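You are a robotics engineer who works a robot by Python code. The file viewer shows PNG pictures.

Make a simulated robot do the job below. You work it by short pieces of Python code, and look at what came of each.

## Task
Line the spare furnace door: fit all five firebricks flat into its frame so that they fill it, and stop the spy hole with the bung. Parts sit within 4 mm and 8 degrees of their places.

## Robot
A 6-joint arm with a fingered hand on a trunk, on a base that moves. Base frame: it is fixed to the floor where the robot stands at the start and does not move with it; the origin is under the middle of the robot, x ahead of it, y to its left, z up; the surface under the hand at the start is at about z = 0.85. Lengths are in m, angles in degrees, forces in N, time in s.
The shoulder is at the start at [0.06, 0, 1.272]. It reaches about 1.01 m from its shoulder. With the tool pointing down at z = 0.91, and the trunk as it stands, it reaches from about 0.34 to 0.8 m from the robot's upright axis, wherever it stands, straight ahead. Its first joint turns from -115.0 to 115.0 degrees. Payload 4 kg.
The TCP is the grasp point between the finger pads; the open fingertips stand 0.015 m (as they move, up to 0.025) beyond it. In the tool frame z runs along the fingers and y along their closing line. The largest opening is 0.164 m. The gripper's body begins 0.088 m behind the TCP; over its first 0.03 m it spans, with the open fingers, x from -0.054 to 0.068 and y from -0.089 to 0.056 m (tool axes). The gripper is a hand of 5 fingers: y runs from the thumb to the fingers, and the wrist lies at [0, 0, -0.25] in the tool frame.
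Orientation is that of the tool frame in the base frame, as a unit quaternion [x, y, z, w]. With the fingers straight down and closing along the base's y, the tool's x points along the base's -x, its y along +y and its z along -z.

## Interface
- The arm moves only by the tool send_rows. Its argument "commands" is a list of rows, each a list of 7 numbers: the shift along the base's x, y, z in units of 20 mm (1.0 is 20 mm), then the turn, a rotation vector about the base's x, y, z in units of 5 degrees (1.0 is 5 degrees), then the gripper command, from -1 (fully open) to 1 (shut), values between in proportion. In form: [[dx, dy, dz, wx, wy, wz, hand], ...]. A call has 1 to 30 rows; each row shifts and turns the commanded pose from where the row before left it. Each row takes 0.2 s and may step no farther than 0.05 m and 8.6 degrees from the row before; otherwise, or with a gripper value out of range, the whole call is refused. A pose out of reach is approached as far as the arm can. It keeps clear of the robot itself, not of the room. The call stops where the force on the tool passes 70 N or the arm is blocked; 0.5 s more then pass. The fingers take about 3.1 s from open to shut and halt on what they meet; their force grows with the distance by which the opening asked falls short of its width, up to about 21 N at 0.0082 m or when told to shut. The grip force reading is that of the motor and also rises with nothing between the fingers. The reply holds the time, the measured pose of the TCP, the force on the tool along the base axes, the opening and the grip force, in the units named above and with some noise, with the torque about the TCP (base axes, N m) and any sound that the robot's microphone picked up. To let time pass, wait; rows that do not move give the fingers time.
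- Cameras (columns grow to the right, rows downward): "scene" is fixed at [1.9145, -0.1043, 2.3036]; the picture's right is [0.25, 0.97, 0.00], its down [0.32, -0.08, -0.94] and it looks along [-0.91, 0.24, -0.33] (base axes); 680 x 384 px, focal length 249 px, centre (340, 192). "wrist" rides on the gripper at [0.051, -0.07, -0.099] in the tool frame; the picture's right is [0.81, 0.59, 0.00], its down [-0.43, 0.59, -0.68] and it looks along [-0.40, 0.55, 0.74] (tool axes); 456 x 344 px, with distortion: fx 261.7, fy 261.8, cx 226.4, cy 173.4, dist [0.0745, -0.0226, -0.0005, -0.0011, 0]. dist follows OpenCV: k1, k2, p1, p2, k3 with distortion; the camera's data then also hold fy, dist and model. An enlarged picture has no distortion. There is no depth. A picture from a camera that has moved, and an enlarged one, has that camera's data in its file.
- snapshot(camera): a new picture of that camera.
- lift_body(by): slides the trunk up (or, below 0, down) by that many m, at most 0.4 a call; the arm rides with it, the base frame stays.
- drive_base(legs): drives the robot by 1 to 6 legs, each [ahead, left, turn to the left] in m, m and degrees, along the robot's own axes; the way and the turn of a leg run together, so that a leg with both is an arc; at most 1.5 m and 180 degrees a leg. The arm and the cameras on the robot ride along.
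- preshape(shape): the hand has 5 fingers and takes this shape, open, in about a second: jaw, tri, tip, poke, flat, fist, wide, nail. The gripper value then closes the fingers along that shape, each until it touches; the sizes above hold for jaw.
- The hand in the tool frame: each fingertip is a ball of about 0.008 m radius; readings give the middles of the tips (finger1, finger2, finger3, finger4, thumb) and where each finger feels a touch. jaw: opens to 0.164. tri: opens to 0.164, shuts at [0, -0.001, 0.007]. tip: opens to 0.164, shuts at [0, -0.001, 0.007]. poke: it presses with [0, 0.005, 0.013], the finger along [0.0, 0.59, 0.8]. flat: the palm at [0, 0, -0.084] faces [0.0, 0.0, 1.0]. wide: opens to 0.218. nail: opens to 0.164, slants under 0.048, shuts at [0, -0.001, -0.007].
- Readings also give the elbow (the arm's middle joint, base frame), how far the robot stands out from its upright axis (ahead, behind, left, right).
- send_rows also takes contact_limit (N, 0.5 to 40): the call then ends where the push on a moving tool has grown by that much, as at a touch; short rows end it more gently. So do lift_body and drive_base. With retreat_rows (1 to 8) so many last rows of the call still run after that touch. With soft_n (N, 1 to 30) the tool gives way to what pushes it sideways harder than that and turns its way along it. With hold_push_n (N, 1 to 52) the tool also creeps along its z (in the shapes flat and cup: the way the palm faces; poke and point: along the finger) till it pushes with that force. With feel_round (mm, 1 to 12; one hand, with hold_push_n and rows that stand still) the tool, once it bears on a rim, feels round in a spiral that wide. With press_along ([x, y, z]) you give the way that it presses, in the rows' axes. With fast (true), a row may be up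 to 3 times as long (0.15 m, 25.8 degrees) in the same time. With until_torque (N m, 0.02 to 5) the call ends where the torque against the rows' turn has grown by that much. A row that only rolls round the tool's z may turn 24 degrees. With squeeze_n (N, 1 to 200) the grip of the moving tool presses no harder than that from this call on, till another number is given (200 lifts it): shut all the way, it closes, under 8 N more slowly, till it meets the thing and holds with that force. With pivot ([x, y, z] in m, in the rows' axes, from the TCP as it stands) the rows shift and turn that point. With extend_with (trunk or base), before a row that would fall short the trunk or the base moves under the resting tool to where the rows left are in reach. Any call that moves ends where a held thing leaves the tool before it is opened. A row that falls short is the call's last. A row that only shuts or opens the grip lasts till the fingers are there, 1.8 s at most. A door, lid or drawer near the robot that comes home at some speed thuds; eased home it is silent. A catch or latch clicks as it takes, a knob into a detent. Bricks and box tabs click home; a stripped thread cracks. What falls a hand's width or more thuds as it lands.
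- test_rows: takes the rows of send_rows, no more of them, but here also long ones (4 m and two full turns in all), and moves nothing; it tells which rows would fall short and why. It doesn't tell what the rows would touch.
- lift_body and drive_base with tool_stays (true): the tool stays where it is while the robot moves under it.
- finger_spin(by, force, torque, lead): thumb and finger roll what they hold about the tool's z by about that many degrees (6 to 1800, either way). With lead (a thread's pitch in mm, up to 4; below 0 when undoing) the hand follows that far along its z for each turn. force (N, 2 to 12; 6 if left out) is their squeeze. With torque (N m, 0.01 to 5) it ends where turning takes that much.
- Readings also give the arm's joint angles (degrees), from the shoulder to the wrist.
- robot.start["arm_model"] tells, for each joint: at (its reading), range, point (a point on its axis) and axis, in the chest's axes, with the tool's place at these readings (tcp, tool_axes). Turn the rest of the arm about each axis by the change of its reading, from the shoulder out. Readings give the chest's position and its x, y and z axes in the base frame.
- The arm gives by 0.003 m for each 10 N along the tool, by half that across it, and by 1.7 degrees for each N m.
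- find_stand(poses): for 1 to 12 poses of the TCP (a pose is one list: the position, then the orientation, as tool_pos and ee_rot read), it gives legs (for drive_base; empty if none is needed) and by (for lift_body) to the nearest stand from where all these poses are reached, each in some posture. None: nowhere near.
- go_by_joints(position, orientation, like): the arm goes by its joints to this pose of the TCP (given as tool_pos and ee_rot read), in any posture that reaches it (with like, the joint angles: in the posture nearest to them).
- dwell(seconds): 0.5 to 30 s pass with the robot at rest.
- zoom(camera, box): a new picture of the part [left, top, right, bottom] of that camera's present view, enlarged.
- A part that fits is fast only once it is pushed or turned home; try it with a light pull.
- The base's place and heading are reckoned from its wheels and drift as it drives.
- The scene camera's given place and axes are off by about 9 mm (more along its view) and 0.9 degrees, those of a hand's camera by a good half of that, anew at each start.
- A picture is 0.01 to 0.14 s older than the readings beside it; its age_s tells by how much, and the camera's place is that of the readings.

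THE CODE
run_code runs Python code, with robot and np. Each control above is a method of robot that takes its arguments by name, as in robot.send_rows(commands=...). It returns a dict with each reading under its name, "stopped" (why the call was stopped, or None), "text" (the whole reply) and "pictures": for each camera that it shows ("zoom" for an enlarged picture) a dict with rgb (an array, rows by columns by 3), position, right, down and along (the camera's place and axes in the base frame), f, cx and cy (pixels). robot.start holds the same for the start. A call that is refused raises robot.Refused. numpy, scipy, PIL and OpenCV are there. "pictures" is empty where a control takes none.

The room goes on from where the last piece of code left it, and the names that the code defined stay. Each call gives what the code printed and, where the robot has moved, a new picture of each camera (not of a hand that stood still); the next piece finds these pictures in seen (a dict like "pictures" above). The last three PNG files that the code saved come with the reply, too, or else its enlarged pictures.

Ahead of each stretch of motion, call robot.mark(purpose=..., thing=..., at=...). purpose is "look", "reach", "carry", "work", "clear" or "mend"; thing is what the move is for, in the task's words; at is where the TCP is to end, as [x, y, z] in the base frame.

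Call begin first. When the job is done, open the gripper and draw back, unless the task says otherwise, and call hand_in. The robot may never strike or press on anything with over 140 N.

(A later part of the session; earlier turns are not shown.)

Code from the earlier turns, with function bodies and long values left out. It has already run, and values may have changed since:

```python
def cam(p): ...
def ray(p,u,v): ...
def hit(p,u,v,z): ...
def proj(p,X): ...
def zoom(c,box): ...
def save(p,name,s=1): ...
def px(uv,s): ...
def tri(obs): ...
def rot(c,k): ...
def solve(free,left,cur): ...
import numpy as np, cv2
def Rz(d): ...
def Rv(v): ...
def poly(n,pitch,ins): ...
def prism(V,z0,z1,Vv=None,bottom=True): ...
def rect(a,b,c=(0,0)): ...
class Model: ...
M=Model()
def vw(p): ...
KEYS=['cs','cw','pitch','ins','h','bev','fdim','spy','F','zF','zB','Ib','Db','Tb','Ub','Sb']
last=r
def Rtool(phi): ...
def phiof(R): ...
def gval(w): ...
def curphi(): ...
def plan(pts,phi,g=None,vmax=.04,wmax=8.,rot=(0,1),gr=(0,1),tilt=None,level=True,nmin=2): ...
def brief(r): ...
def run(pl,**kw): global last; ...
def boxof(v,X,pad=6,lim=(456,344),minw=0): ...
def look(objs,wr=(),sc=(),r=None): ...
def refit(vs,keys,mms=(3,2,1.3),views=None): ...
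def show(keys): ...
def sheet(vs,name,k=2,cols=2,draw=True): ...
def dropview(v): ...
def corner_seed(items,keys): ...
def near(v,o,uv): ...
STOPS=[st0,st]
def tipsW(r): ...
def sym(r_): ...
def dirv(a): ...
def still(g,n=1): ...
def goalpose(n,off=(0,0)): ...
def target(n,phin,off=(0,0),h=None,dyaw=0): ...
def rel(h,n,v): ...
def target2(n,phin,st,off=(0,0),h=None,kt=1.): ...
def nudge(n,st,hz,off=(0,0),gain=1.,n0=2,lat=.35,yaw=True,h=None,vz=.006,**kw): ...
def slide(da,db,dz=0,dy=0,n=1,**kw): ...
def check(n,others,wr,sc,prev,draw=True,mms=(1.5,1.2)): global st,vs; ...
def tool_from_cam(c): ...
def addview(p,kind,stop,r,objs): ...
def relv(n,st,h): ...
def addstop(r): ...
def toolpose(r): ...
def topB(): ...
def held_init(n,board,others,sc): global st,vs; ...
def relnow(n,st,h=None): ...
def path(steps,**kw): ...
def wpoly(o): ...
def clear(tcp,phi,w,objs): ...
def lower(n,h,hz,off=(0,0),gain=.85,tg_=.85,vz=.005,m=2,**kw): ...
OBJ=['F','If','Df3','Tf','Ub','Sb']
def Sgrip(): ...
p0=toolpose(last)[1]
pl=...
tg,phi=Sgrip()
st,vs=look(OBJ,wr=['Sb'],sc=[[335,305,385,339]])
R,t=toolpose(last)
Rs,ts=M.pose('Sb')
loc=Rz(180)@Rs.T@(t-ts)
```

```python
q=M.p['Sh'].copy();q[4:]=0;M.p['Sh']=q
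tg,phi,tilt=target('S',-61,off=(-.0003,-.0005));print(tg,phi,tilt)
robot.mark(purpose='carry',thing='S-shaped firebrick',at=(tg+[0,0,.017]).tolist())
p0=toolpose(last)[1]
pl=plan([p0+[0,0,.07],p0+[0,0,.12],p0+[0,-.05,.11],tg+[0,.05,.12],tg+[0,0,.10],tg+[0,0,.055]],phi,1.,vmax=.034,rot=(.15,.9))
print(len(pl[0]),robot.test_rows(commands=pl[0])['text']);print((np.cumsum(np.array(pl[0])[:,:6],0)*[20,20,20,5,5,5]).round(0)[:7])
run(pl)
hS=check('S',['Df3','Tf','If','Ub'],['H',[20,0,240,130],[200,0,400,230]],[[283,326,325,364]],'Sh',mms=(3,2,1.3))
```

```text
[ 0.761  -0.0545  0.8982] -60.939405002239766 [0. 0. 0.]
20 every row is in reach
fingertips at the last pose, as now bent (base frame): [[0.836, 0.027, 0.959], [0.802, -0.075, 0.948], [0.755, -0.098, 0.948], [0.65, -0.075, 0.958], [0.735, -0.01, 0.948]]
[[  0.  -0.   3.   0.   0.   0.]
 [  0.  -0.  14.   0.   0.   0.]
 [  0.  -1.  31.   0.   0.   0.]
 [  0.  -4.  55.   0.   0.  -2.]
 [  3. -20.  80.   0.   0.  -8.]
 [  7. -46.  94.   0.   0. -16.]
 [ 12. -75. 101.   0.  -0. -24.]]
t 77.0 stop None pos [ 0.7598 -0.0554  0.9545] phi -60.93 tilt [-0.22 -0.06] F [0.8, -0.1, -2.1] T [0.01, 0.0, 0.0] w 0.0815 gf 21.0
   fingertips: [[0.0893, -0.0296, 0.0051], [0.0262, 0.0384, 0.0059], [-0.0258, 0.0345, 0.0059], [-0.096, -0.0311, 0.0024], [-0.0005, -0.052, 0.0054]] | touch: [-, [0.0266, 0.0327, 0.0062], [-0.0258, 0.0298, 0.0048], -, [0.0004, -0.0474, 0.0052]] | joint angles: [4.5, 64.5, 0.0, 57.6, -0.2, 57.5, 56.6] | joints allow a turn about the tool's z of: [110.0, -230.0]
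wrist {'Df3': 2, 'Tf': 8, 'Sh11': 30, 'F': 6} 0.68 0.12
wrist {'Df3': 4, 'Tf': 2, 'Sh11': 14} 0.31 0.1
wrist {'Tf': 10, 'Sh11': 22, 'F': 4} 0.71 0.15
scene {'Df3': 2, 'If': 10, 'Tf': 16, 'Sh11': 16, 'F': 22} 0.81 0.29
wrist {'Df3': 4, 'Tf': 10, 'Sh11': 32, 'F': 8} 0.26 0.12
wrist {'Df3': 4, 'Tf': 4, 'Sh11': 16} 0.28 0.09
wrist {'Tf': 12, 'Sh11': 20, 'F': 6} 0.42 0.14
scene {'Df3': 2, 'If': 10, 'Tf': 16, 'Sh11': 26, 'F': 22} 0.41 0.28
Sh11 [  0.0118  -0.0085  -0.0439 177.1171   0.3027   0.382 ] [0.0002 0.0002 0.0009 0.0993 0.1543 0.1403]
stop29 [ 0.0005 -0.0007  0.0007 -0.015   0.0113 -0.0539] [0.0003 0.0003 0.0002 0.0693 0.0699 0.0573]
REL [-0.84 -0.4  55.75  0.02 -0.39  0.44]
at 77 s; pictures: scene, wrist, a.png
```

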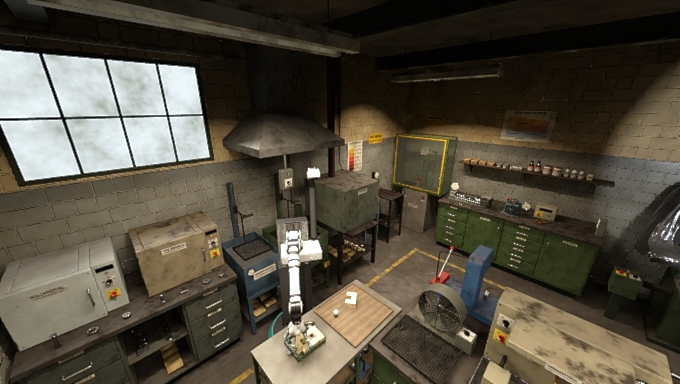

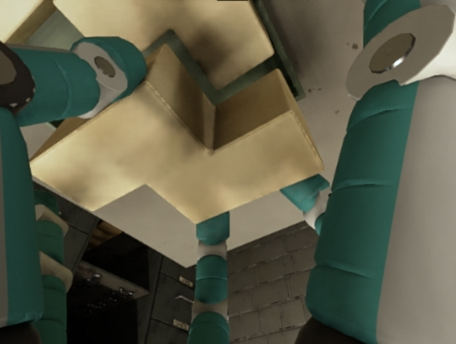

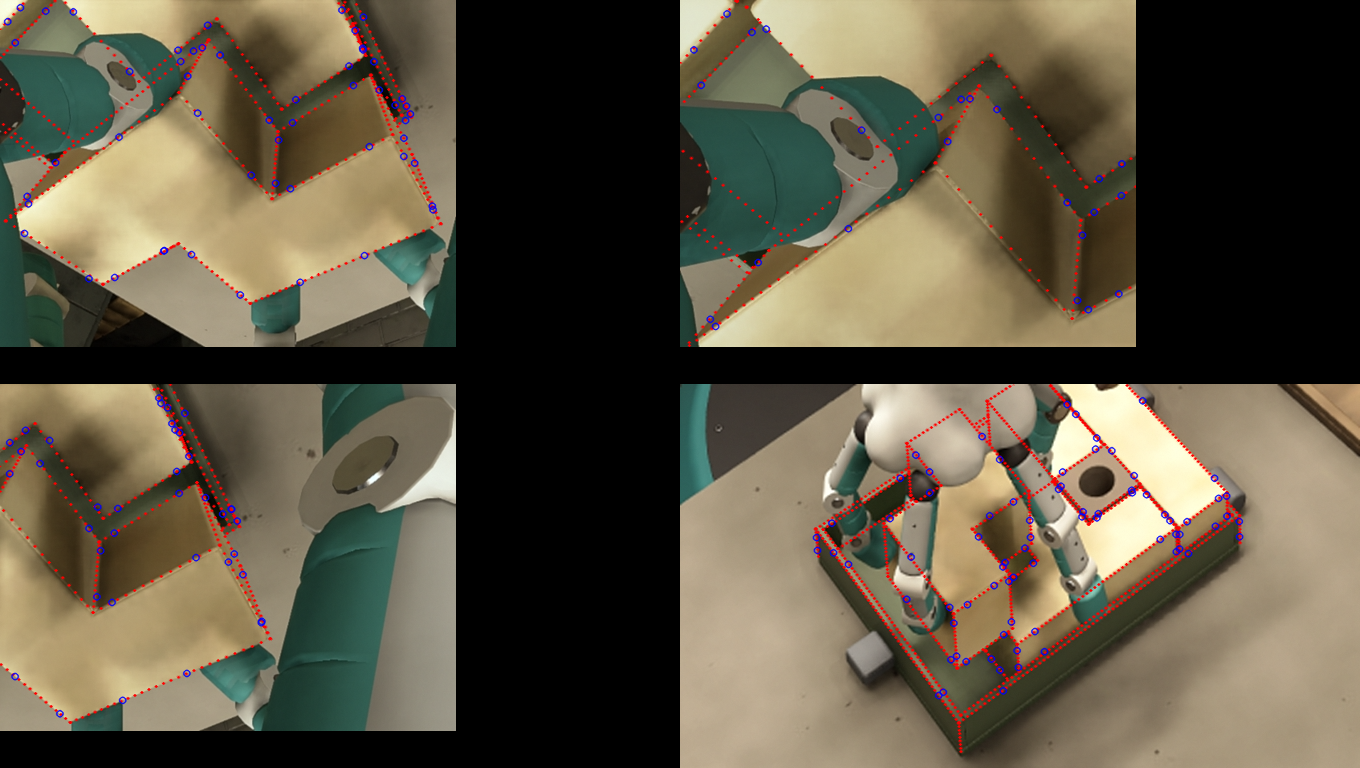

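```python
path([(0,0,-4.5)]*6,contact_limit=4)
hS=check('S',['Df3','Tf','If','Ub'],['H',[20,0,240,130],[200,0,400,230]],[[283,326,325,364]],hS,mms=(2,1.5,1.2))
```

```text
t 79.3 stop None pos [ 0.7606 -0.0537  0.9277] phi -60.93 tilt [-0.22 -0.06] F [0.1, 0.6, -1.8] T [0.01, -0.09, -0.01] w 0.0818 gf 20.8
   fingertips: [[0.0893, -0.0296, 0.0051], [0.0268, 0.0374, 0.0055], [-0.0245, 0.035, 0.0055], [-0.096, -0.0311, 0.0024], [-0.0005, -0.052, 0.0054]] | touch: [-, [0.0272, 0.0324, 0.0049], [-0.0248, 0.0296, 0.0065], -, [-0.0001, -0.0466, 0.006]] | joint angles: [4.5, 67.3, 0.0, 56.5, -0.2, 55.9, 56.6] | joints allow a turn about the tool's z of: [110.0, -230.0]
wrist {'Sh12': 24, 'Df3': 2, 'Tf': 12, 'F': 14} 0.69 0.08
wrist {'Sh12': 8, 'Df3': 2, 'Tf': 6} 0.28 0.12
wrist {'Sh12': 18, 'Tf': 10, 'F': 6} 0.65 0.1
scene {'Sh12': 16, 'Df3': 2, 'If': 10, 'Tf': 16, 'F': 20} 0.62 0.27
wrist {'Sh12': 28, 'Df3': 2, 'Tf': 10, 'F': 10} 0.29 0.1
wrist {'Sh12': 10, 'Df3': 2, 'Tf': 6} 0.29 0.08
wrist {'Sh12': 18, 'Tf': 8, 'F': 6} 0.34 0.11
scene {'Sh12': 20, 'Df3': 2, 'If': 10, 'Tf': 14, 'F': 24} 0.37 0.22
Sh12 [  0.0117  -0.0088  -0.0439 177.2967   0.1665   0.2979] [0.0002 0.0002 0.0009 0.1022 0.1806 0.134 ]
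stop30 [ 0.0002 -0.0001 -0.0009  0.01    0.0178 -0.0051] [0.0003 0.0003 0.0002 0.0697 0.0653 0.06  ]
REL [-0.43  0.61 28.63  0.21 -0.32  0.41]
at 79 s; pictures: scene, wrist, a.png
```

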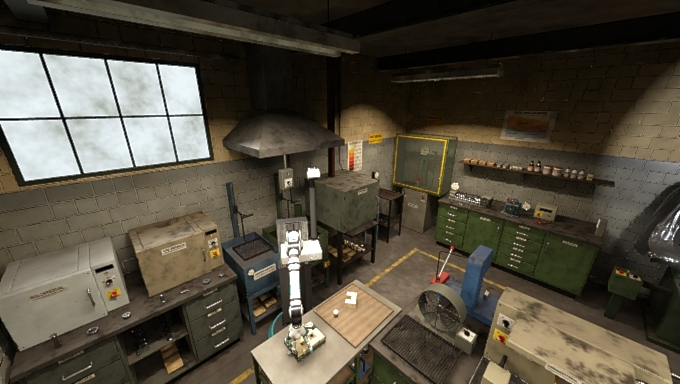

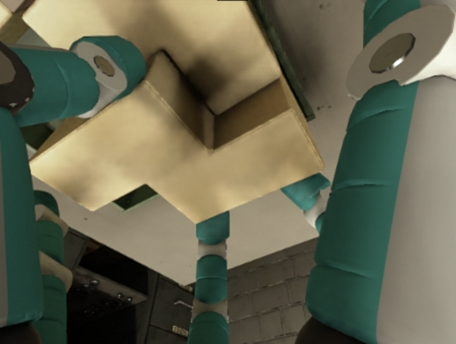

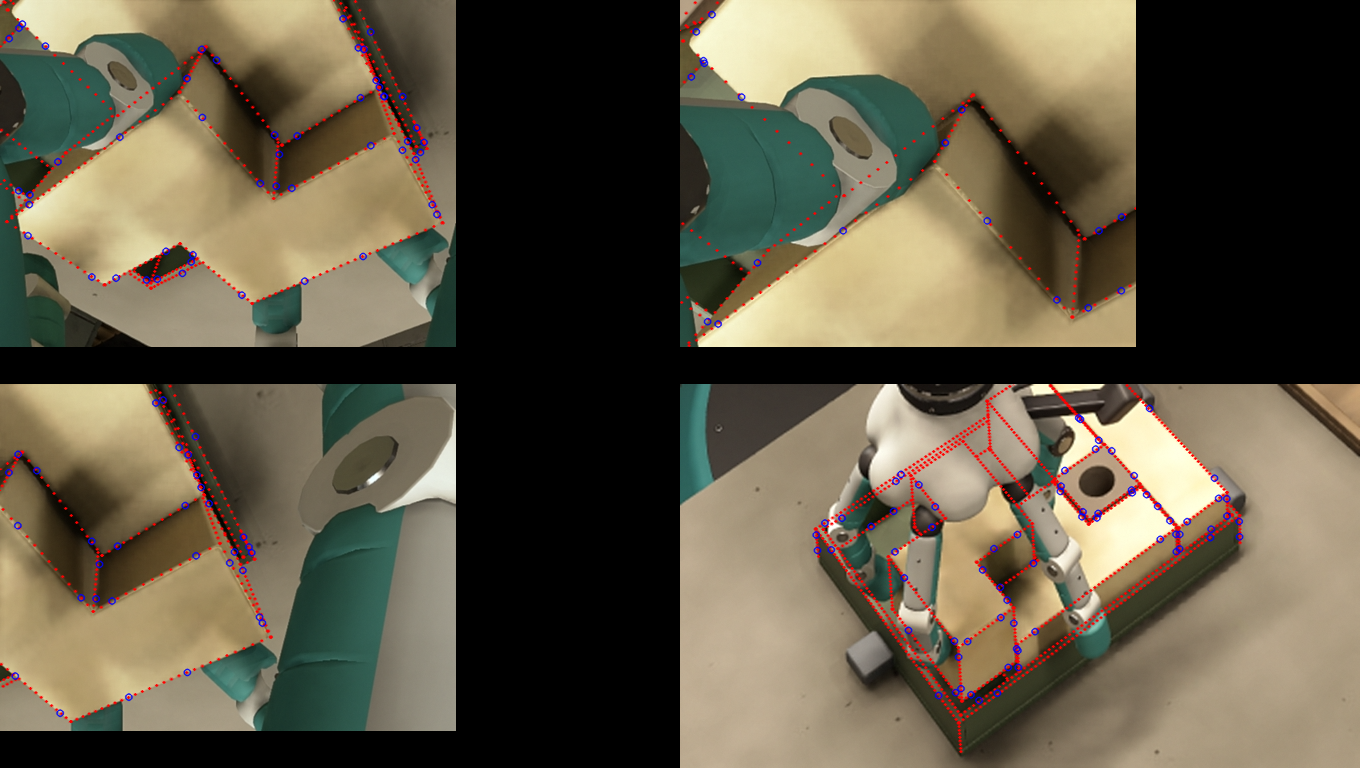

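```python
path([(0,0,-3.5),(0,0,-3.5),(.5,-.3,-2.2),(.5,-.2,-2)],contact_limit=3.5)
hS=check('S',['Df3','Tf','If','Ub'],['H',[20,0,240,130],[200,0,400,230]],[[283,326,325,364]],hS,mms=(2,1.5,1.2))
print(tipsW(last)[:,2]-M.p['zF'][0])
```

```text
t 80.6 stop None pos [ 0.7616 -0.0535  0.9162] phi -60.93 tilt [-0.22 -0.06] F [-0.1, -0.1, -2.9] T [0.0, -0.03, -0.02] w 0.0817 gf 21.1
   fingertips: [[0.0893, -0.0296, 0.0051], [0.0268, 0.0374, 0.0055], [-0.0245, 0.035, 0.0055], [-0.096, -0.0311, 0.0024], [-0.0005, -0.052, 0.0054]] | touch: [-, [0.0282, 0.0322, 0.0062], [-0.0248, 0.0301, 0.0066], -, [-0.0002, -0.0481, 0.0065]] | joint angles: [4.4, 68.8, 0.0, 55.3, -0.2, 55.6, 56.7] | joints allow a turn about the tool's z of: [110.0, -230.0]
wrist {'Tf': 4, 'Sh13': 26, 'F': 16} 0.59 0.11
wrist {'Tf': 2, 'Sh13': 12} 0.31 0.05
wrist {'Tf': 8, 'Sh13': 16, 'F': 10} 0.65 0.14
scene {'Df3': 2, 'Sh13': 16, 'If': 10, 'Tf': 12, 'F': 16} 0.63 0.27
wrist {'Tf': 6, 'Sh13': 26, 'F': 16} 0.33 0.11
wrist {'Tf': 2, 'Sh13': 12} 0.31 0.04
wrist {'Tf': 6, 'Sh13': 18, 'F': 8} 0.44 0.14
scene {'Df3': 2, 'Sh13': 16, 'If': 10, 'Tf': 14, 'F': 18} 0.41 0.23
Sh13 [  0.0118  -0.0087  -0.044  177.3237   0.3796   0.232 ] [0.0002 0.0002 0.0009 0.1057 0.2043 0.1334]
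stop31 [-0.0001 -0.0005  0.0004  0.0081  0.0299 -0.0224] [0.0002 0.0003 0.0002 0.0714 0.0687 0.061 ]
REL [ 0.95  0.63 17.51  0.17 -0.22  0.51]
[0.0563 0.0561 0.0562 0.0591 0.056 ]
at 81 s; pictures: scene, wrist, a.png
```

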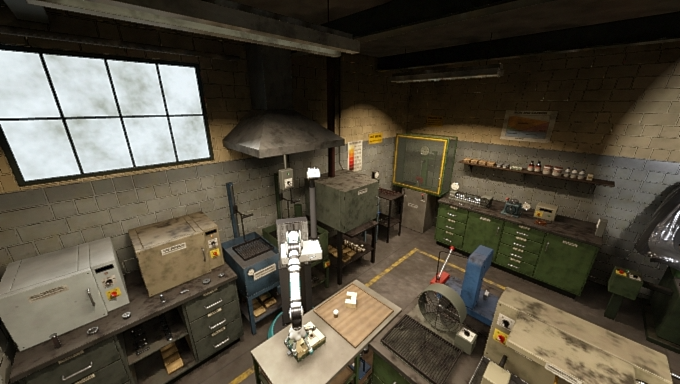

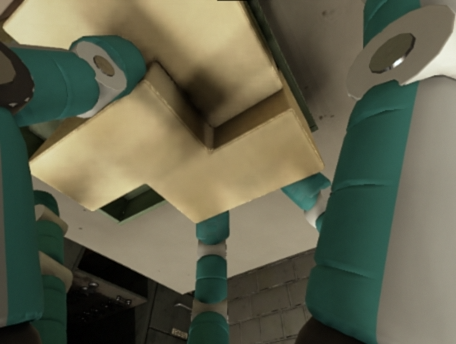

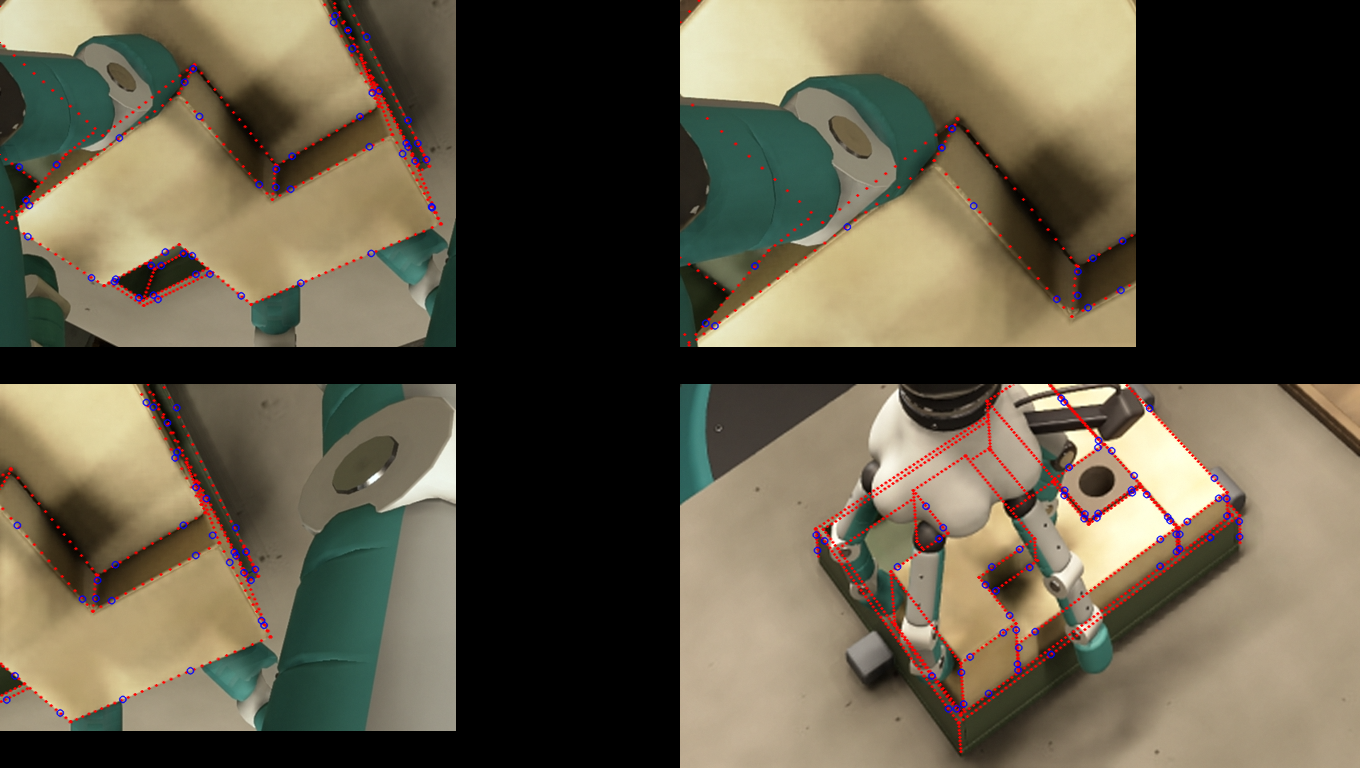

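```python
path([(0,-.6,-.4)])
robot.mark(purpose='clear',thing='S-shaped firebrick',at=(toolpose(last)[1]+[0,0,.05]).tolist())
run(still(gval(.102)))
M.add('Sf',[.02,-.06,0],[.005,.005,3]);KEYS.append('Sf');OBJ=['F','If','Df3','Tf','Ub','Sf']
st,vs=look(OBJ,wr=['Sf',[20,0,240,130]],sc=[[283,326,325,364]]);STOPS.append(st)
refit(vs,KEYS+STOPS,(2.5,1.3));show(['Df3','Tf','If','Sf']);sheet(vs[:2],'a.png',k=1);M.draw(vs[2],'b.png')
```

```text
t 80.9 stop None pos [ 0.7615 -0.0535  0.9162] phi -60.93 tilt [-0.22 -0.06] F [-0.5, 0.1, -2.2] T [0.02, -0.04, -0.04] w 0.0819 gf 21.1
   fingertips: [[0.0893, -0.0296, 0.0051], [0.0268, 0.0374, 0.0055], [-0.0245, 0.035, 0.0055], [-0.096, -0.0311, 0.0024], [-0.0005, -0.052, 0.0054]] | touch: [-, [0.0281, 0.0323, 0.0063], [-0.0254, 0.0297, 0.0062], -, [-0.0009, -0.0478, 0.0057]] | joint angles: [4.4, 68.8, 0.0, 55.3, -0.2, 55.6, 56.7] | joints allow a turn about the tool's z of: [110.0, -230.0]
t 82.6 stop None pos [ 0.7615 -0.0539  0.9161] phi -60.93 tilt [-0.22 -0.06] F [-0.8, 0.4, 0.0] T [0.0, 0.02, -0.02] w 0.1023 gf 0.0
   mean force: [-0.22, -0.16, -0.33] | fingertips: [[0.1132, -0.0364, -0.0113], [0.0346, 0.0467, 0.007], [-0.0337, 0.0464, 0.0065], [-0.1099, -0.0352, -0.0082], [-0.0001, -0.0601, 0.0064]] | joint angles: [4.4, 68.9, 0.0, 55.2, -0.2, 55.7, 56.7] | joints allow a turn about the tool's z of: [110.0, -230.0]
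wrist {'Tf': 12, 'Sf': 20, 'F': 14} 0.42 0.14
wrist {'Tf': 6, 'Sf': 10} 0.3 0.11
scene {'Df3': 2, 'Sf': 20, 'If': 10, 'Tf': 18, 'F': 18} 0.42 0.29
Df3 [-0.0388  0.0396  0.0737] [0.0002 0.0001 0.1414]
Tf [ 0.04   -0.0003  0.0675] [0.0001 0.     0.0432]
If [0.0009 0.0783 0.3966] [0.0001 0.0001 0.0837]
Sf [ 0.0189 -0.0592  0.0074] [0.0001 0.0001 0.1111]
at 83 s; pictures: scene, wrist, a.png, b.png
```

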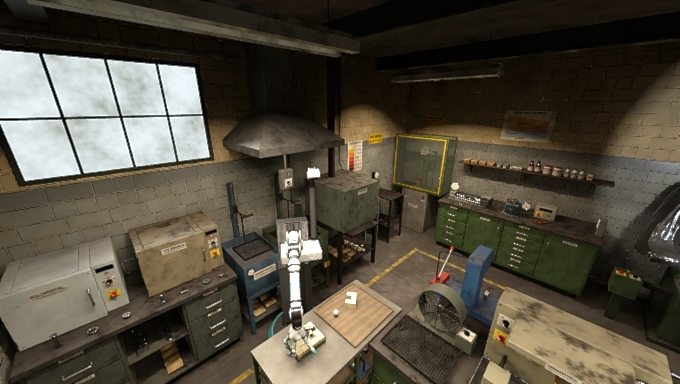

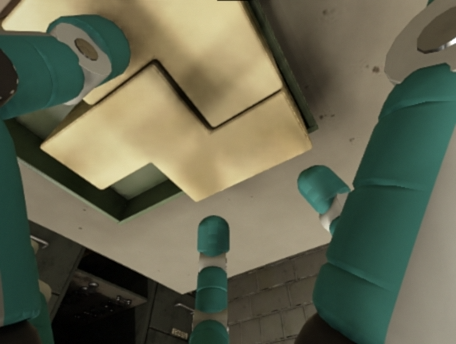

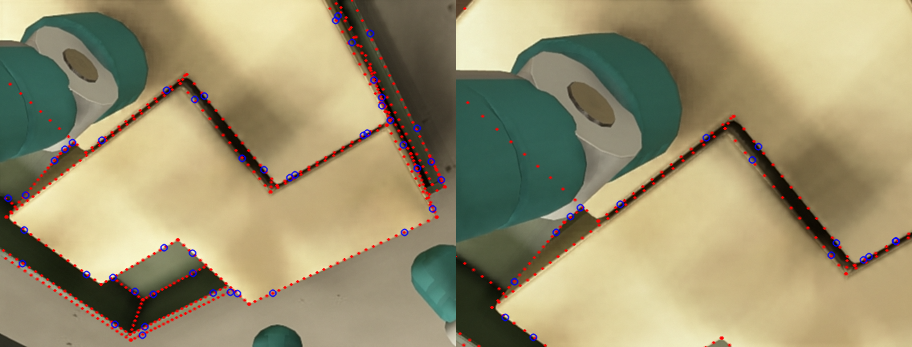

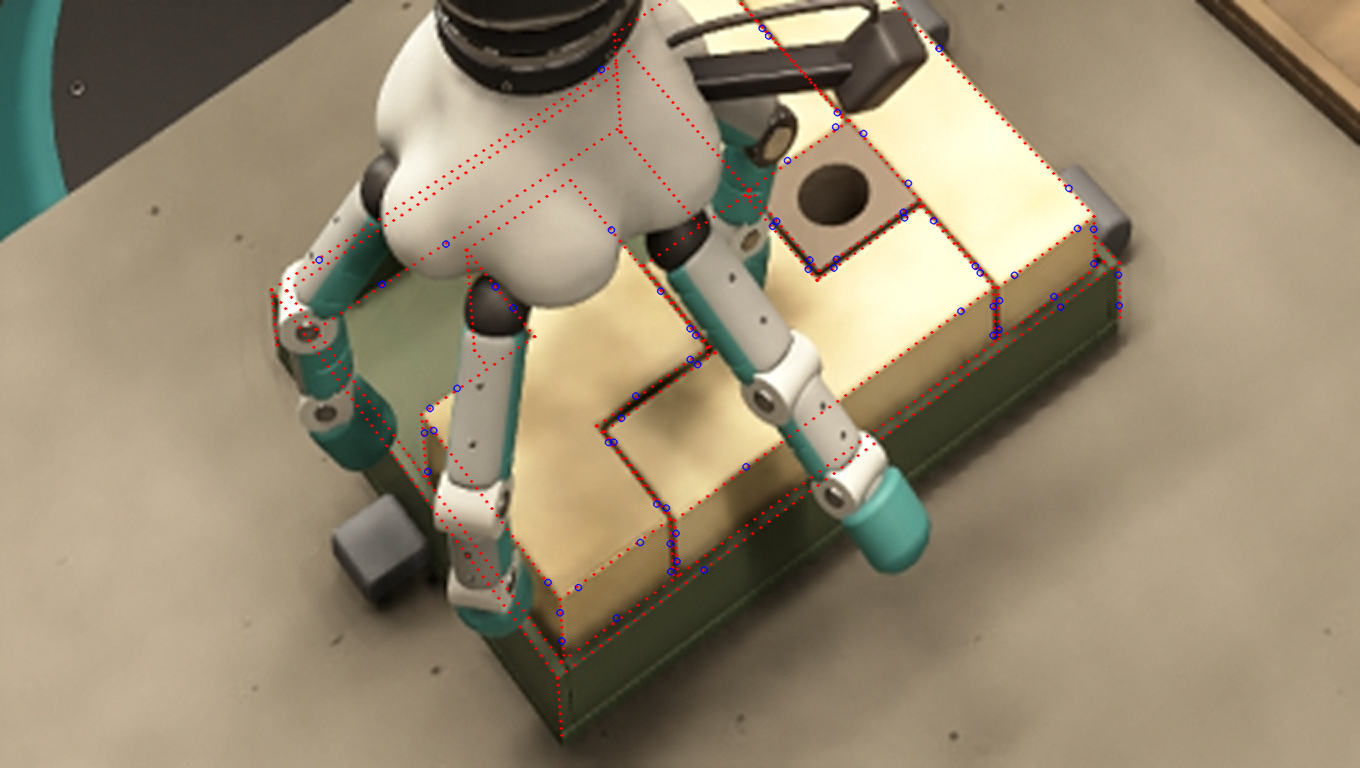

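```python
def Ugrip():
    u_=M.p['Ub'];return np.array([u_[0],u_[1],topB()-.0004])+.004*dirv(u_[2]),u_[2]
tg,phi=Ugrip();print(tg,phi)
robot.mark(purpose='reach',thing='U-shaped firebrick',at=tg.tolist())
p0=toolpose(last)[1]
pl=plan([p0+[0,0,.05],p0+[-.01,.01,.09],tg+[.03,-.04,.11],tg+[0,0,.09],tg+[0,0,.04]],phi,gval(.112),vmax=.042,rot=(.15,.88),gr=(.2,.6))
print(len(pl[0]),robot.test_rows(commands=pl[0])['text']);print((np.cumsum(np.array(pl[0])[:,:6],0)*[20,20,20,5,5,5]).round(0)[:6])
run(pl)
st,vs=look(OBJ,wr=['Ub'],sc=[[330,285,376,319],[283,322,329,364]]);STOPS.append(st)
refit(vs,KEYS+STOPS,(2.5,1.3));show(['Ub','Df3','Tf','If','Sf',st]);sheet(vs[:2],'a.png',k=1);M.draw(vs[2],'b.png')
```

```text
[0.4497 0.3789 0.9013] -113.37627854591823
18 every row is in reach
fingertips at the last pose, as now bent (base frame): [[0.567, 0.367, 0.952], [0.461, 0.321, 0.934], [0.399, 0.348, 0.934], [0.363, 0.455, 0.948], [0.473, 0.433, 0.935]]
[[ -0.   0.   5.   0.   0.   0.]
 [ -2.   3.  21.   0.   0.   0.]
 [-13.  17.  39.   0.   0.  -0.]
 [-33.  45.  53.   0.   0.  -2.]
 [-57.  78.  63.   0.  -0.  -7.]
 [-81. 111.  69.   0.  -0. -11.]]
t 86.7 stop None pos [0.4485 0.3781 0.94  ] phi -113.54 tilt [-0.41 -0.27] F [0.2, 0.4, 0.4] T [-0.02, 0.02, 0.02] w 0.1118 gf 0.0
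   fingertips: [[0.1132, -0.0364, -0.0113], [0.0369, 0.0511, 0.0069], [-0.0359, 0.0508, 0.0065], [-0.1111, -0.0362, -0.0089], [0.0, -0.0641, 0.007]] | joint angles: [-44.3, 44.0, 0.0, 100.5, -0.7, 35.4, 158.6] | joints allow a turn about the tool's z of: [10.0, -330.0]
wrist {'Ub': 24} 0.31 0.07
scene {'Ub': 28} 0.29 0.16
scene {'Df3': 10, 'Sf': 24, 'If': 12, 'Tf': 20, 'F': 24} 0.31 0.15
Ub [   0.4512    0.3827 -113.3952] [0.0003 0.0003 0.0659]
Df3 [-0.0389  0.0396  0.0596] [0.0002 0.0001 0.1262]
Tf [ 0.04   -0.0003  0.065 ] [0.0001 0.     0.042 ]
If [0.0009 0.0784 0.3452] [0.0001 0.0001 0.0763]
Sf [ 0.0189 -0.0592 -0.0263] [0.0001 0.0001 0.0861]
stop33 [ 0.0006 -0.0002 -0.0004 -0.0094 -0.002   0.0386] [0.0004 0.0003 0.0003 0.0762 0.0769 0.0706]
at 87 s; pictures: scene, wrist, a.png, b.png
```

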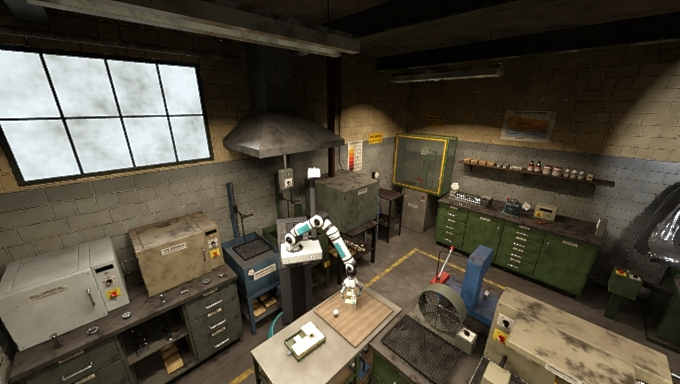

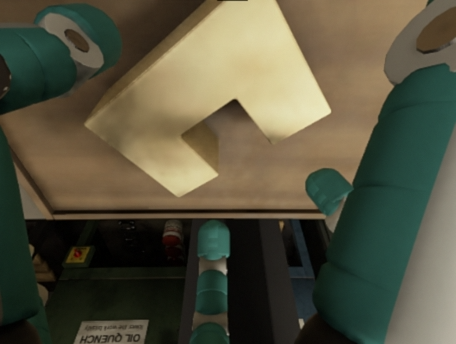

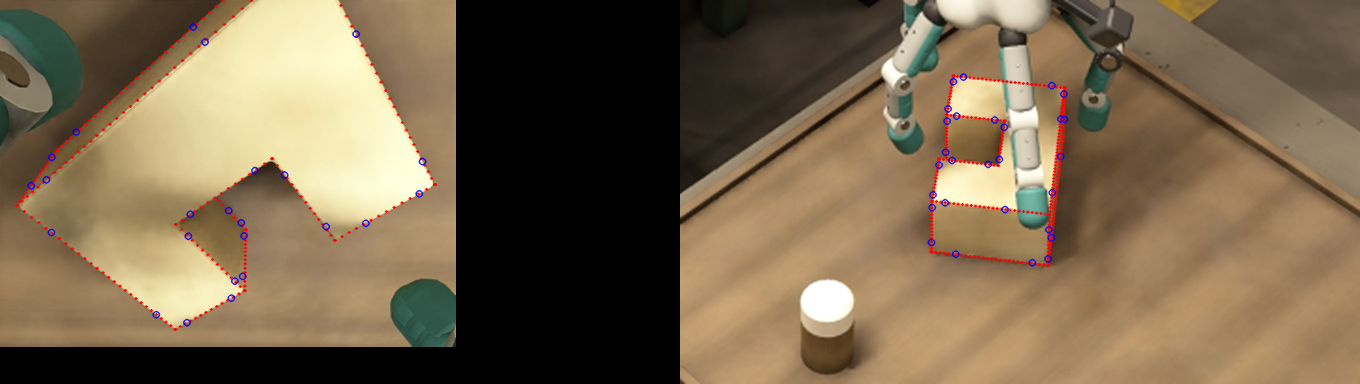

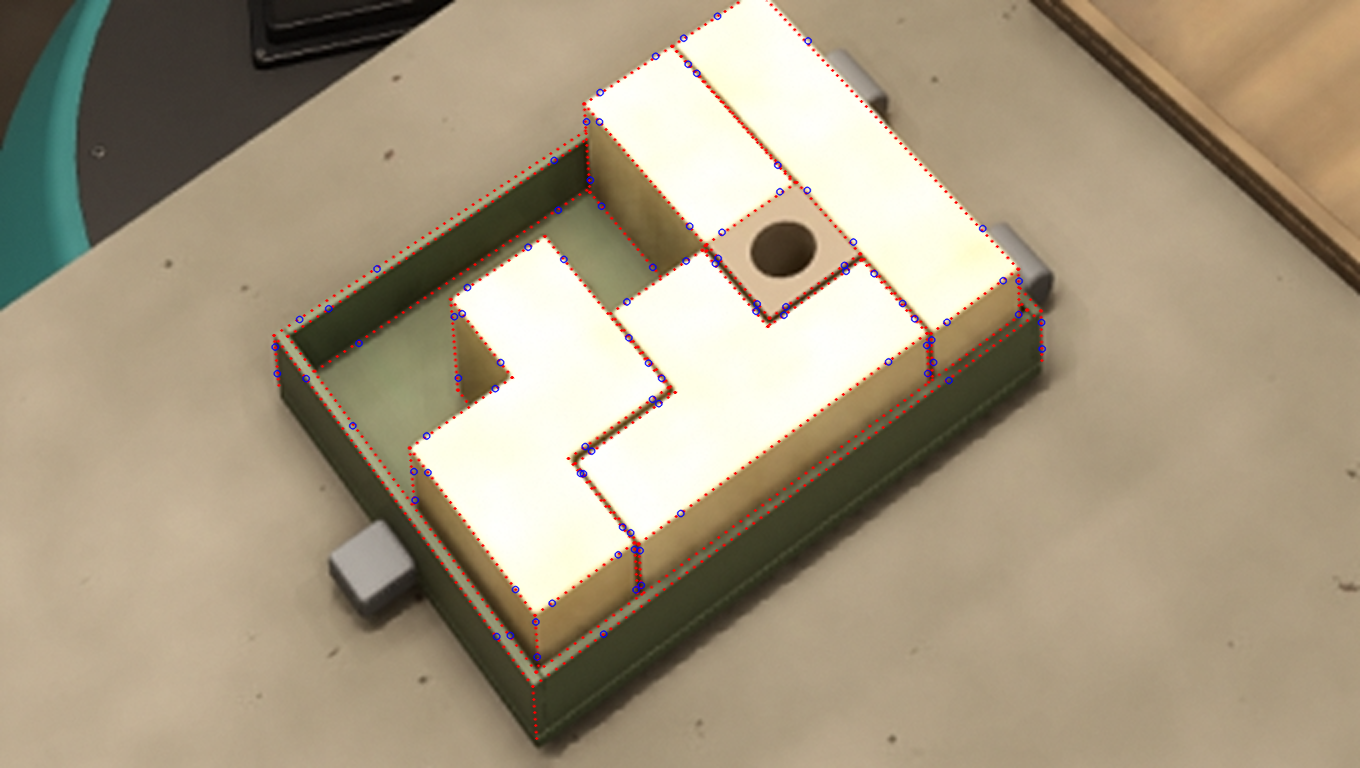

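```python
tg,phi=Ugrip()
run(plan([tg+[0,0,.025],tg],phi,gval(.108),vmax=.012),contact_limit=6)
st,vs=look(OBJ,wr=['Ub'],sc=[[330,285,376,319]]);STOPS.append(st);refit(vs,KEYS+STOPS,(2,1.3))
R,t=toolpose(last);Rs,ts=M.pose('Ub');loc=Rs.T@(t-ts);print('tcp in brick axes',loc*1000,phiof(R)-(M.p['Ub'][2]))
if not last['stopped'] and abs(last['ft_force'][2])<3 and abs(loc[1])<.003 and .042<loc[2]<.0455:
    run(still(1.,3))
    held_init('U','Ub',[],None)
```

```text
t 88.6 stop None pos [0.4509 0.3783 0.9014] phi -113.07 tilt [0.07 0.34] F [0.0, 0.1, 0.7] T [-0.01, 0.0, 0.03] w 0.1098 gf 0.0
   fingertips: [[0.1098, -0.0364, -0.0088], [0.0375, 0.0499, 0.0075], [-0.0353, 0.0499, 0.0077], [-0.1128, -0.0373, -0.0106], [-0.0005, -0.0613, 0.0073]] | joint angles: [-43.9, 48.9, 0.0, 98.9, 0.6, 32.3, 156.5] | joints allow a turn about the tool's z of: [10.0, -330.0]
wrist {'Ub': 24} 0.3 0.14
scene {'Ub': 26} 0.31 0.21
tcp in brick axes [ 4.4137  0.7553 44.2793] 0.27229345804869354
t 90.7 stop None pos [0.4507 0.3786 0.901 ] phi -113.07 tilt [0.16 0.2 ] F [0.2, -0.2, -0.6] T [0.05, 0.02, 0.02] w 0.0818 gf 21.6
   mean force: [-0.03, 0.04, 0.06] | fingertips: [[0.1, -0.0315, -0.0001], [0.0275, 0.0414, 0.0055], [-0.0277, 0.0397, 0.006], [-0.0986, -0.0315, -0.0002], [-0.0002, -0.0478, 0.0062]] | touch: [-, [0.0282, 0.0348, 0.0059], [-0.0277, 0.0347, 0.0054], -, [0.0, -0.043, 0.0063]] | joint angles: [-43.9, 48.9, 0.0, 98.9, 0.6, 32.1, 156.5] | joints allow a turn about the tool's z of: [10.0, -330.0]
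wrist {'Uh': 24} 0.27 0.1
scene {'Uh': 24} 0.46 0.17
Uh [ 0.0001 -0.0042 -0.0438 89.6995 -0.0057  0.256 ] [0.0002 0.0001 0.0002 0.1132 0.177  0.1895]
at 91 s; pictures: scene, wrist, b.png
```

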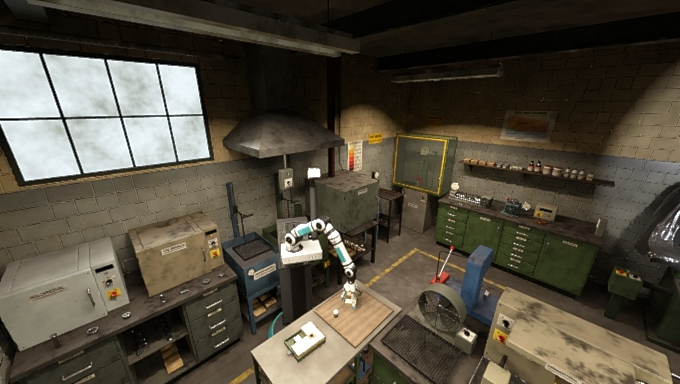

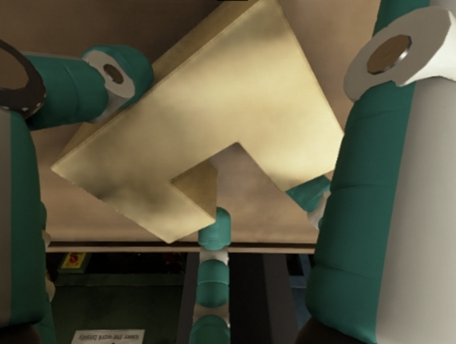

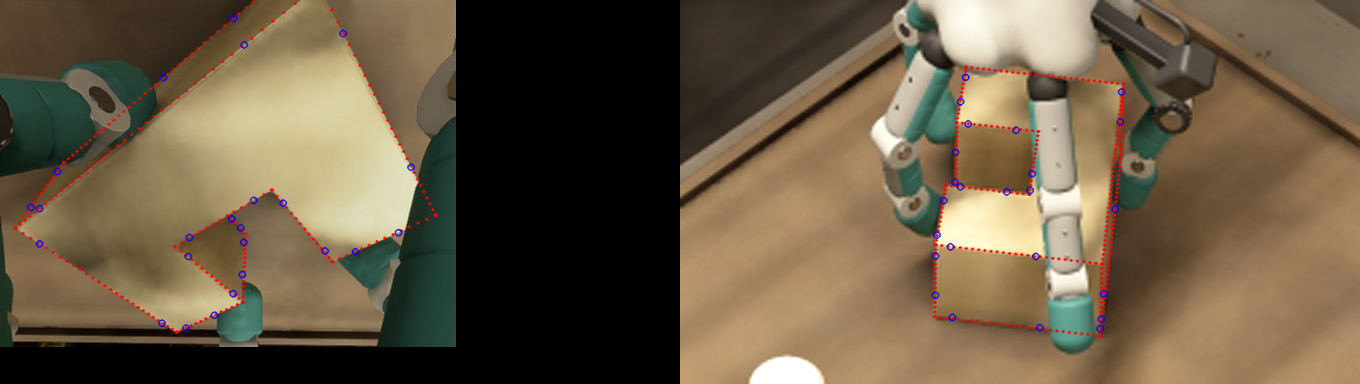

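```python
q=M.p['Uh'].copy();q[4:]=0;M.p['Uh']=q
tg,phi,tilt=target('U',26,off=(-.0012,0));print(tg,phi,tilt)
robot.mark(purpose='carry',thing='U-shaped firebrick',at=(tg+[0,0,.017]).tolist())
p0=toolpose(last)[1]
pl=plan([p0+[0,0,.07],p0+[0,0,.12],p0+[.04,-.06,.11],tg+[-.03,.05,.13],tg+[0,0,.11],tg+[0,0,.052]],phi,1.,vmax=.034,rot=(.08,.9))
print(len(pl[0]),robot.test_rows(commands=pl[0])['text']);print((np.cumsum(np.array(pl[0])[:,:6],0)*[20,20,20,5,5,5]).round(0)[[0,1,2,3,4,5,6,7,8,-5,-4,-3,-2,-1]])
run(pl)
hU=check('U',['Df3','Tf','If','Sf'],['H',[130,120,330,270],[200,0,400,160]],[[280,320,324,360]],'Uh',mms=(3,2,1.3))
```

```text
[ 0.6868 -0.0595  0.8983] 26.468200854230844 [0. 0. 0.]
25 every row is in reach
fingertips at the last pose, as now bent (base frame): [[0.613, 0.015, 0.952], [0.71, -0.017, 0.945], [0.734, -0.068, 0.945], [0.701, -0.163, 0.951], [0.643, -0.082, 0.945]]
[[   0.   -0.    3.   -0.   -0.   -0.]
 [   0.   -0.   11.   -0.   -0.   -0.]
 [   0.   -0.   25.    0.   -0.    2.]
 [   1.   -2.   44.    0.   -0.    6.]
 [   6.  -10.   66.    0.   -0.   14.]
 [  17.  -30.   85.    0.   -0.   21.]
 [  31.  -55.   95.    0.   -0.   29.]
 [  45.  -81.  101.    0.   -0.   37.]
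 [  60. -108.  105.    0.   -0.   45.]
 [ 226. -420.   84.    0.   -1.  136.]
 [ 233. -433.   72.    0.   -1.  139.]
 [ 236. -438.   60.    0.   -1.  140.]
 [ 236. -439.   52.    0.   -1.  140.]
 [ 236. -439.   49.    0.   -1.  140.]]
t 96.2 stop None pos [ 0.6872 -0.0596  0.9521] phi 26.15 tilt [0.02 0.26] F [-0.3, 0.0, -3.5] T [0.0, -0.01, -0.03] w 0.0817 gf 20.9
   fingertips: [[0.0893, -0.0288, 0.0053], [0.0279, 0.0399, 0.0059], [-0.0272, 0.0392, 0.0053], [-0.0894, -0.0297, 0.0046], [0.0001, -0.0487, 0.0056]] | touch: [-, [0.028, 0.0352, 0.0059], [-0.0274, 0.0334, 0.0062], -, [-0.0001, -0.0438, 0.0066]] | joint angles: [5.7, 53.3, 0.0, 79.8, 0.2, 47.0, -31.9] | joints allow a turn about the tool's z of: [200.0, -140.0]
wrist {'Df3': 2, 'Uh14': 22, 'Sf': 10, 'Tf': 6, 'F': 10} 0.49 0.15
wrist {'Tf': 6, 'Uh14': 12, 'Sf': 12} 0.69 0.15
wrist {'Df3': 2, 'Uh14': 8, 'F': 6} 0.74 0.17
scene {'Df3': 2, 'Uh14': 32, 'Sf': 18, 'If': 10, 'Tf': 20, 'F': 22} 0.81 0.18
wrist {'Df3': 4, 'Uh14': 24, 'Sf': 10, 'Tf': 6, 'F': 8} 0.38 0.14
wrist {'Tf': 6, 'Uh14': 12, 'Sf': 12} 0.38 0.15
wrist {'Df3': 4, 'Uh14': 10, 'Sf': 2, 'F': 4} 0.35 0.1
scene {'Df3': 2, 'Uh14': 36, 'Sf': 20, 'If': 12, 'Tf': 20, 'F': 20} 0.36 0.17
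Uh14 [-0.0001 -0.0049 -0.0442 89.4485  0.2888  0.7295] [0.0002 0.0002 0.0009 0.0956 0.15   0.1287]
stop37 [-0.0004  0.0008 -0.0002  0.0467  0.035  -0.0697] [0.0002 0.0002 0.0002 0.0676 0.0694 0.06  ]
REL [-1.46 -0.5  53.03 -0.57 -0.12 -0.97]
at 96 s; pictures: scene, wrist, a.png
```

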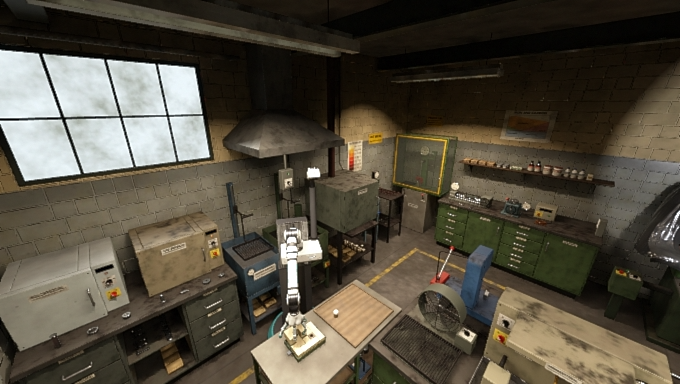

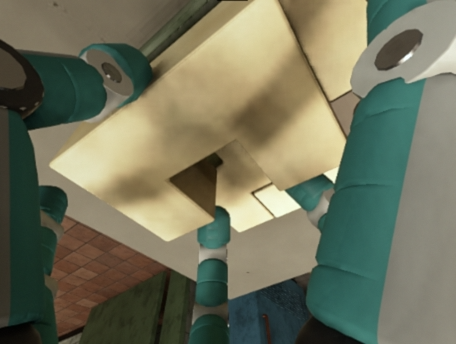

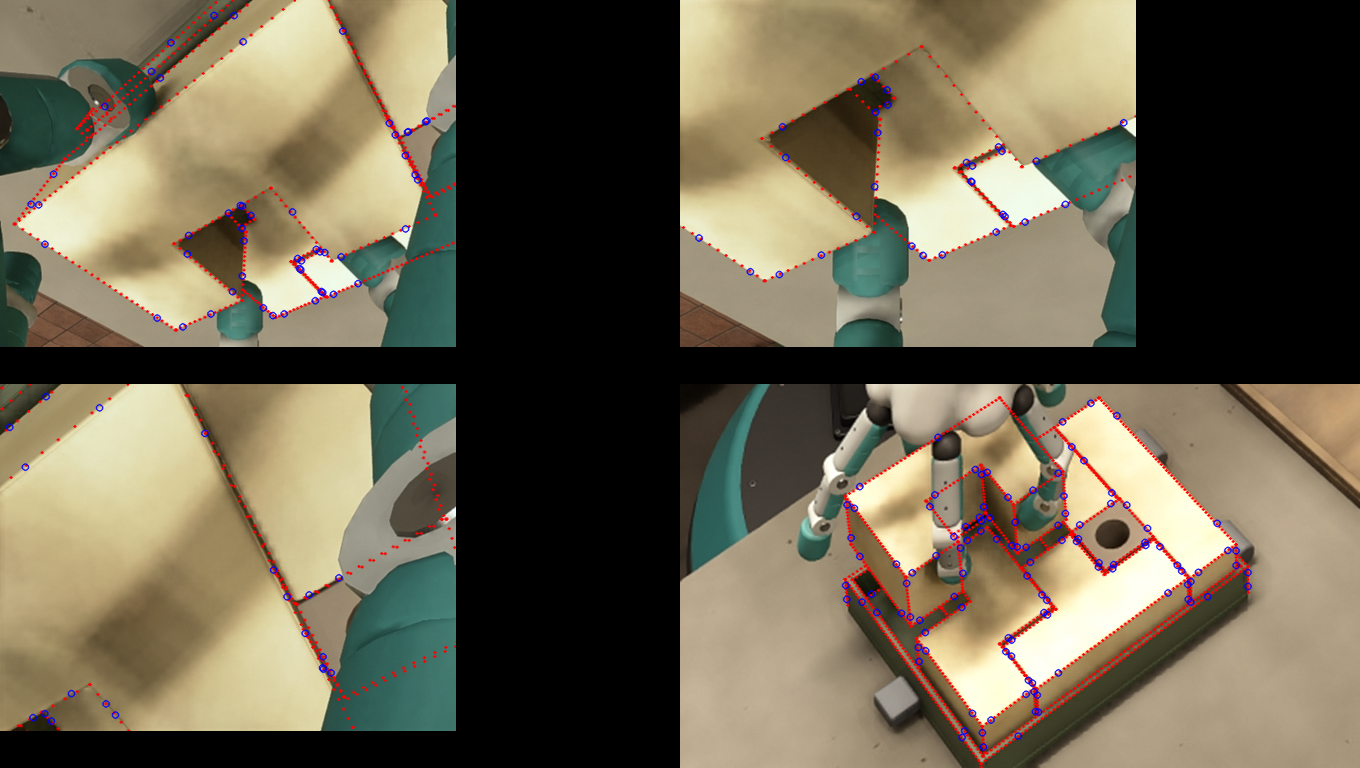

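```python
lower('U',hU,47.5,off=(-1.3,.1),gain=.9,tg_=.8,vz=.002,m=2)
hU=check('U',['Df3','Tf','If','Sf'],['H',[130,120,330,270],[200,0,400,160]],[[280,320,324,360]],hU,mms=(2,1.5,1.2))
```

```text
from [-1.46 -0.5  53.03 -0.57 -0.12 -0.97] shift [0.15 1.18 0.  ] turn [-0.78  0.    0.51]
t 97.1 stop None pos [ 0.6852 -0.0575  0.9457] phi 26.66 tilt [-0.47 -0.11] F [0.0, -0.2, -2.5] T [0.03, -0.08, 0.0] w 0.0817 gf 20.8
   fingertips: [[0.0893, -0.0288, 0.0053], [0.0289, 0.0399, 0.0067], [-0.0272, 0.0392, 0.0053], [-0.0894, -0.0297, 0.0046], [0.0001, -0.0487, 0.0056]] | touch: [-, [0.0294, 0.0341, 0.0068], [-0.0275, 0.0334, 0.006], -, [0.0, -0.0434, 0.0056]] | joint angles: [5.3, 53.4, 0.0, 80.5, -0.6, 45.8, -31.5] | joints allow a turn about the tool's z of: [200.0, -140.0]
wrist {'Df3': 2, 'Sf': 8, 'Uh15': 20, 'Tf': 6, 'F': 2} 0.26 0.11
wrist {'Uh15': 16, 'Tf': 6, 'Sf': 10} 0.26 0.12
wrist {'Uh15': 10, 'F': 2} 0.24 0.19
scene {'Df3': 2, 'Sf': 18, 'If': 12, 'Uh15': 30, 'Tf': 20, 'F': 18} 0.62 0.15
wrist {'Df3': 2, 'Sf': 10, 'Uh15': 20, 'Tf': 6, 'F': 6} 0.25 0.1
wrist {'Uh15': 16, 'Tf': 6, 'Sf': 10} 0.25 0.12
wrist {'Uh15': 10, 'Df3': 2, 'F': 2} 0.22 0.12
scene {'Df3': 2, 'Sf': 20, 'If': 12, 'Uh15': 30, 'Tf': 20, 'F': 18} 0.32 0.15
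Uh15 [-0.0001 -0.0051 -0.0441 89.4524  0.204   0.6505] [0.0002 0.0002 0.0009 0.1005 0.1529 0.1293]
stop38 [ 0.0007 -0.0005  0.0004  0.009   0.0248 -0.0558] [0.0002 0.0002 0.0002 0.0712 0.0689 0.0593]
REL [-2.1   0.83 48.08 -0.1  -0.03 -0.22]
at 97 s; pictures: scene, wrist, a.png
```

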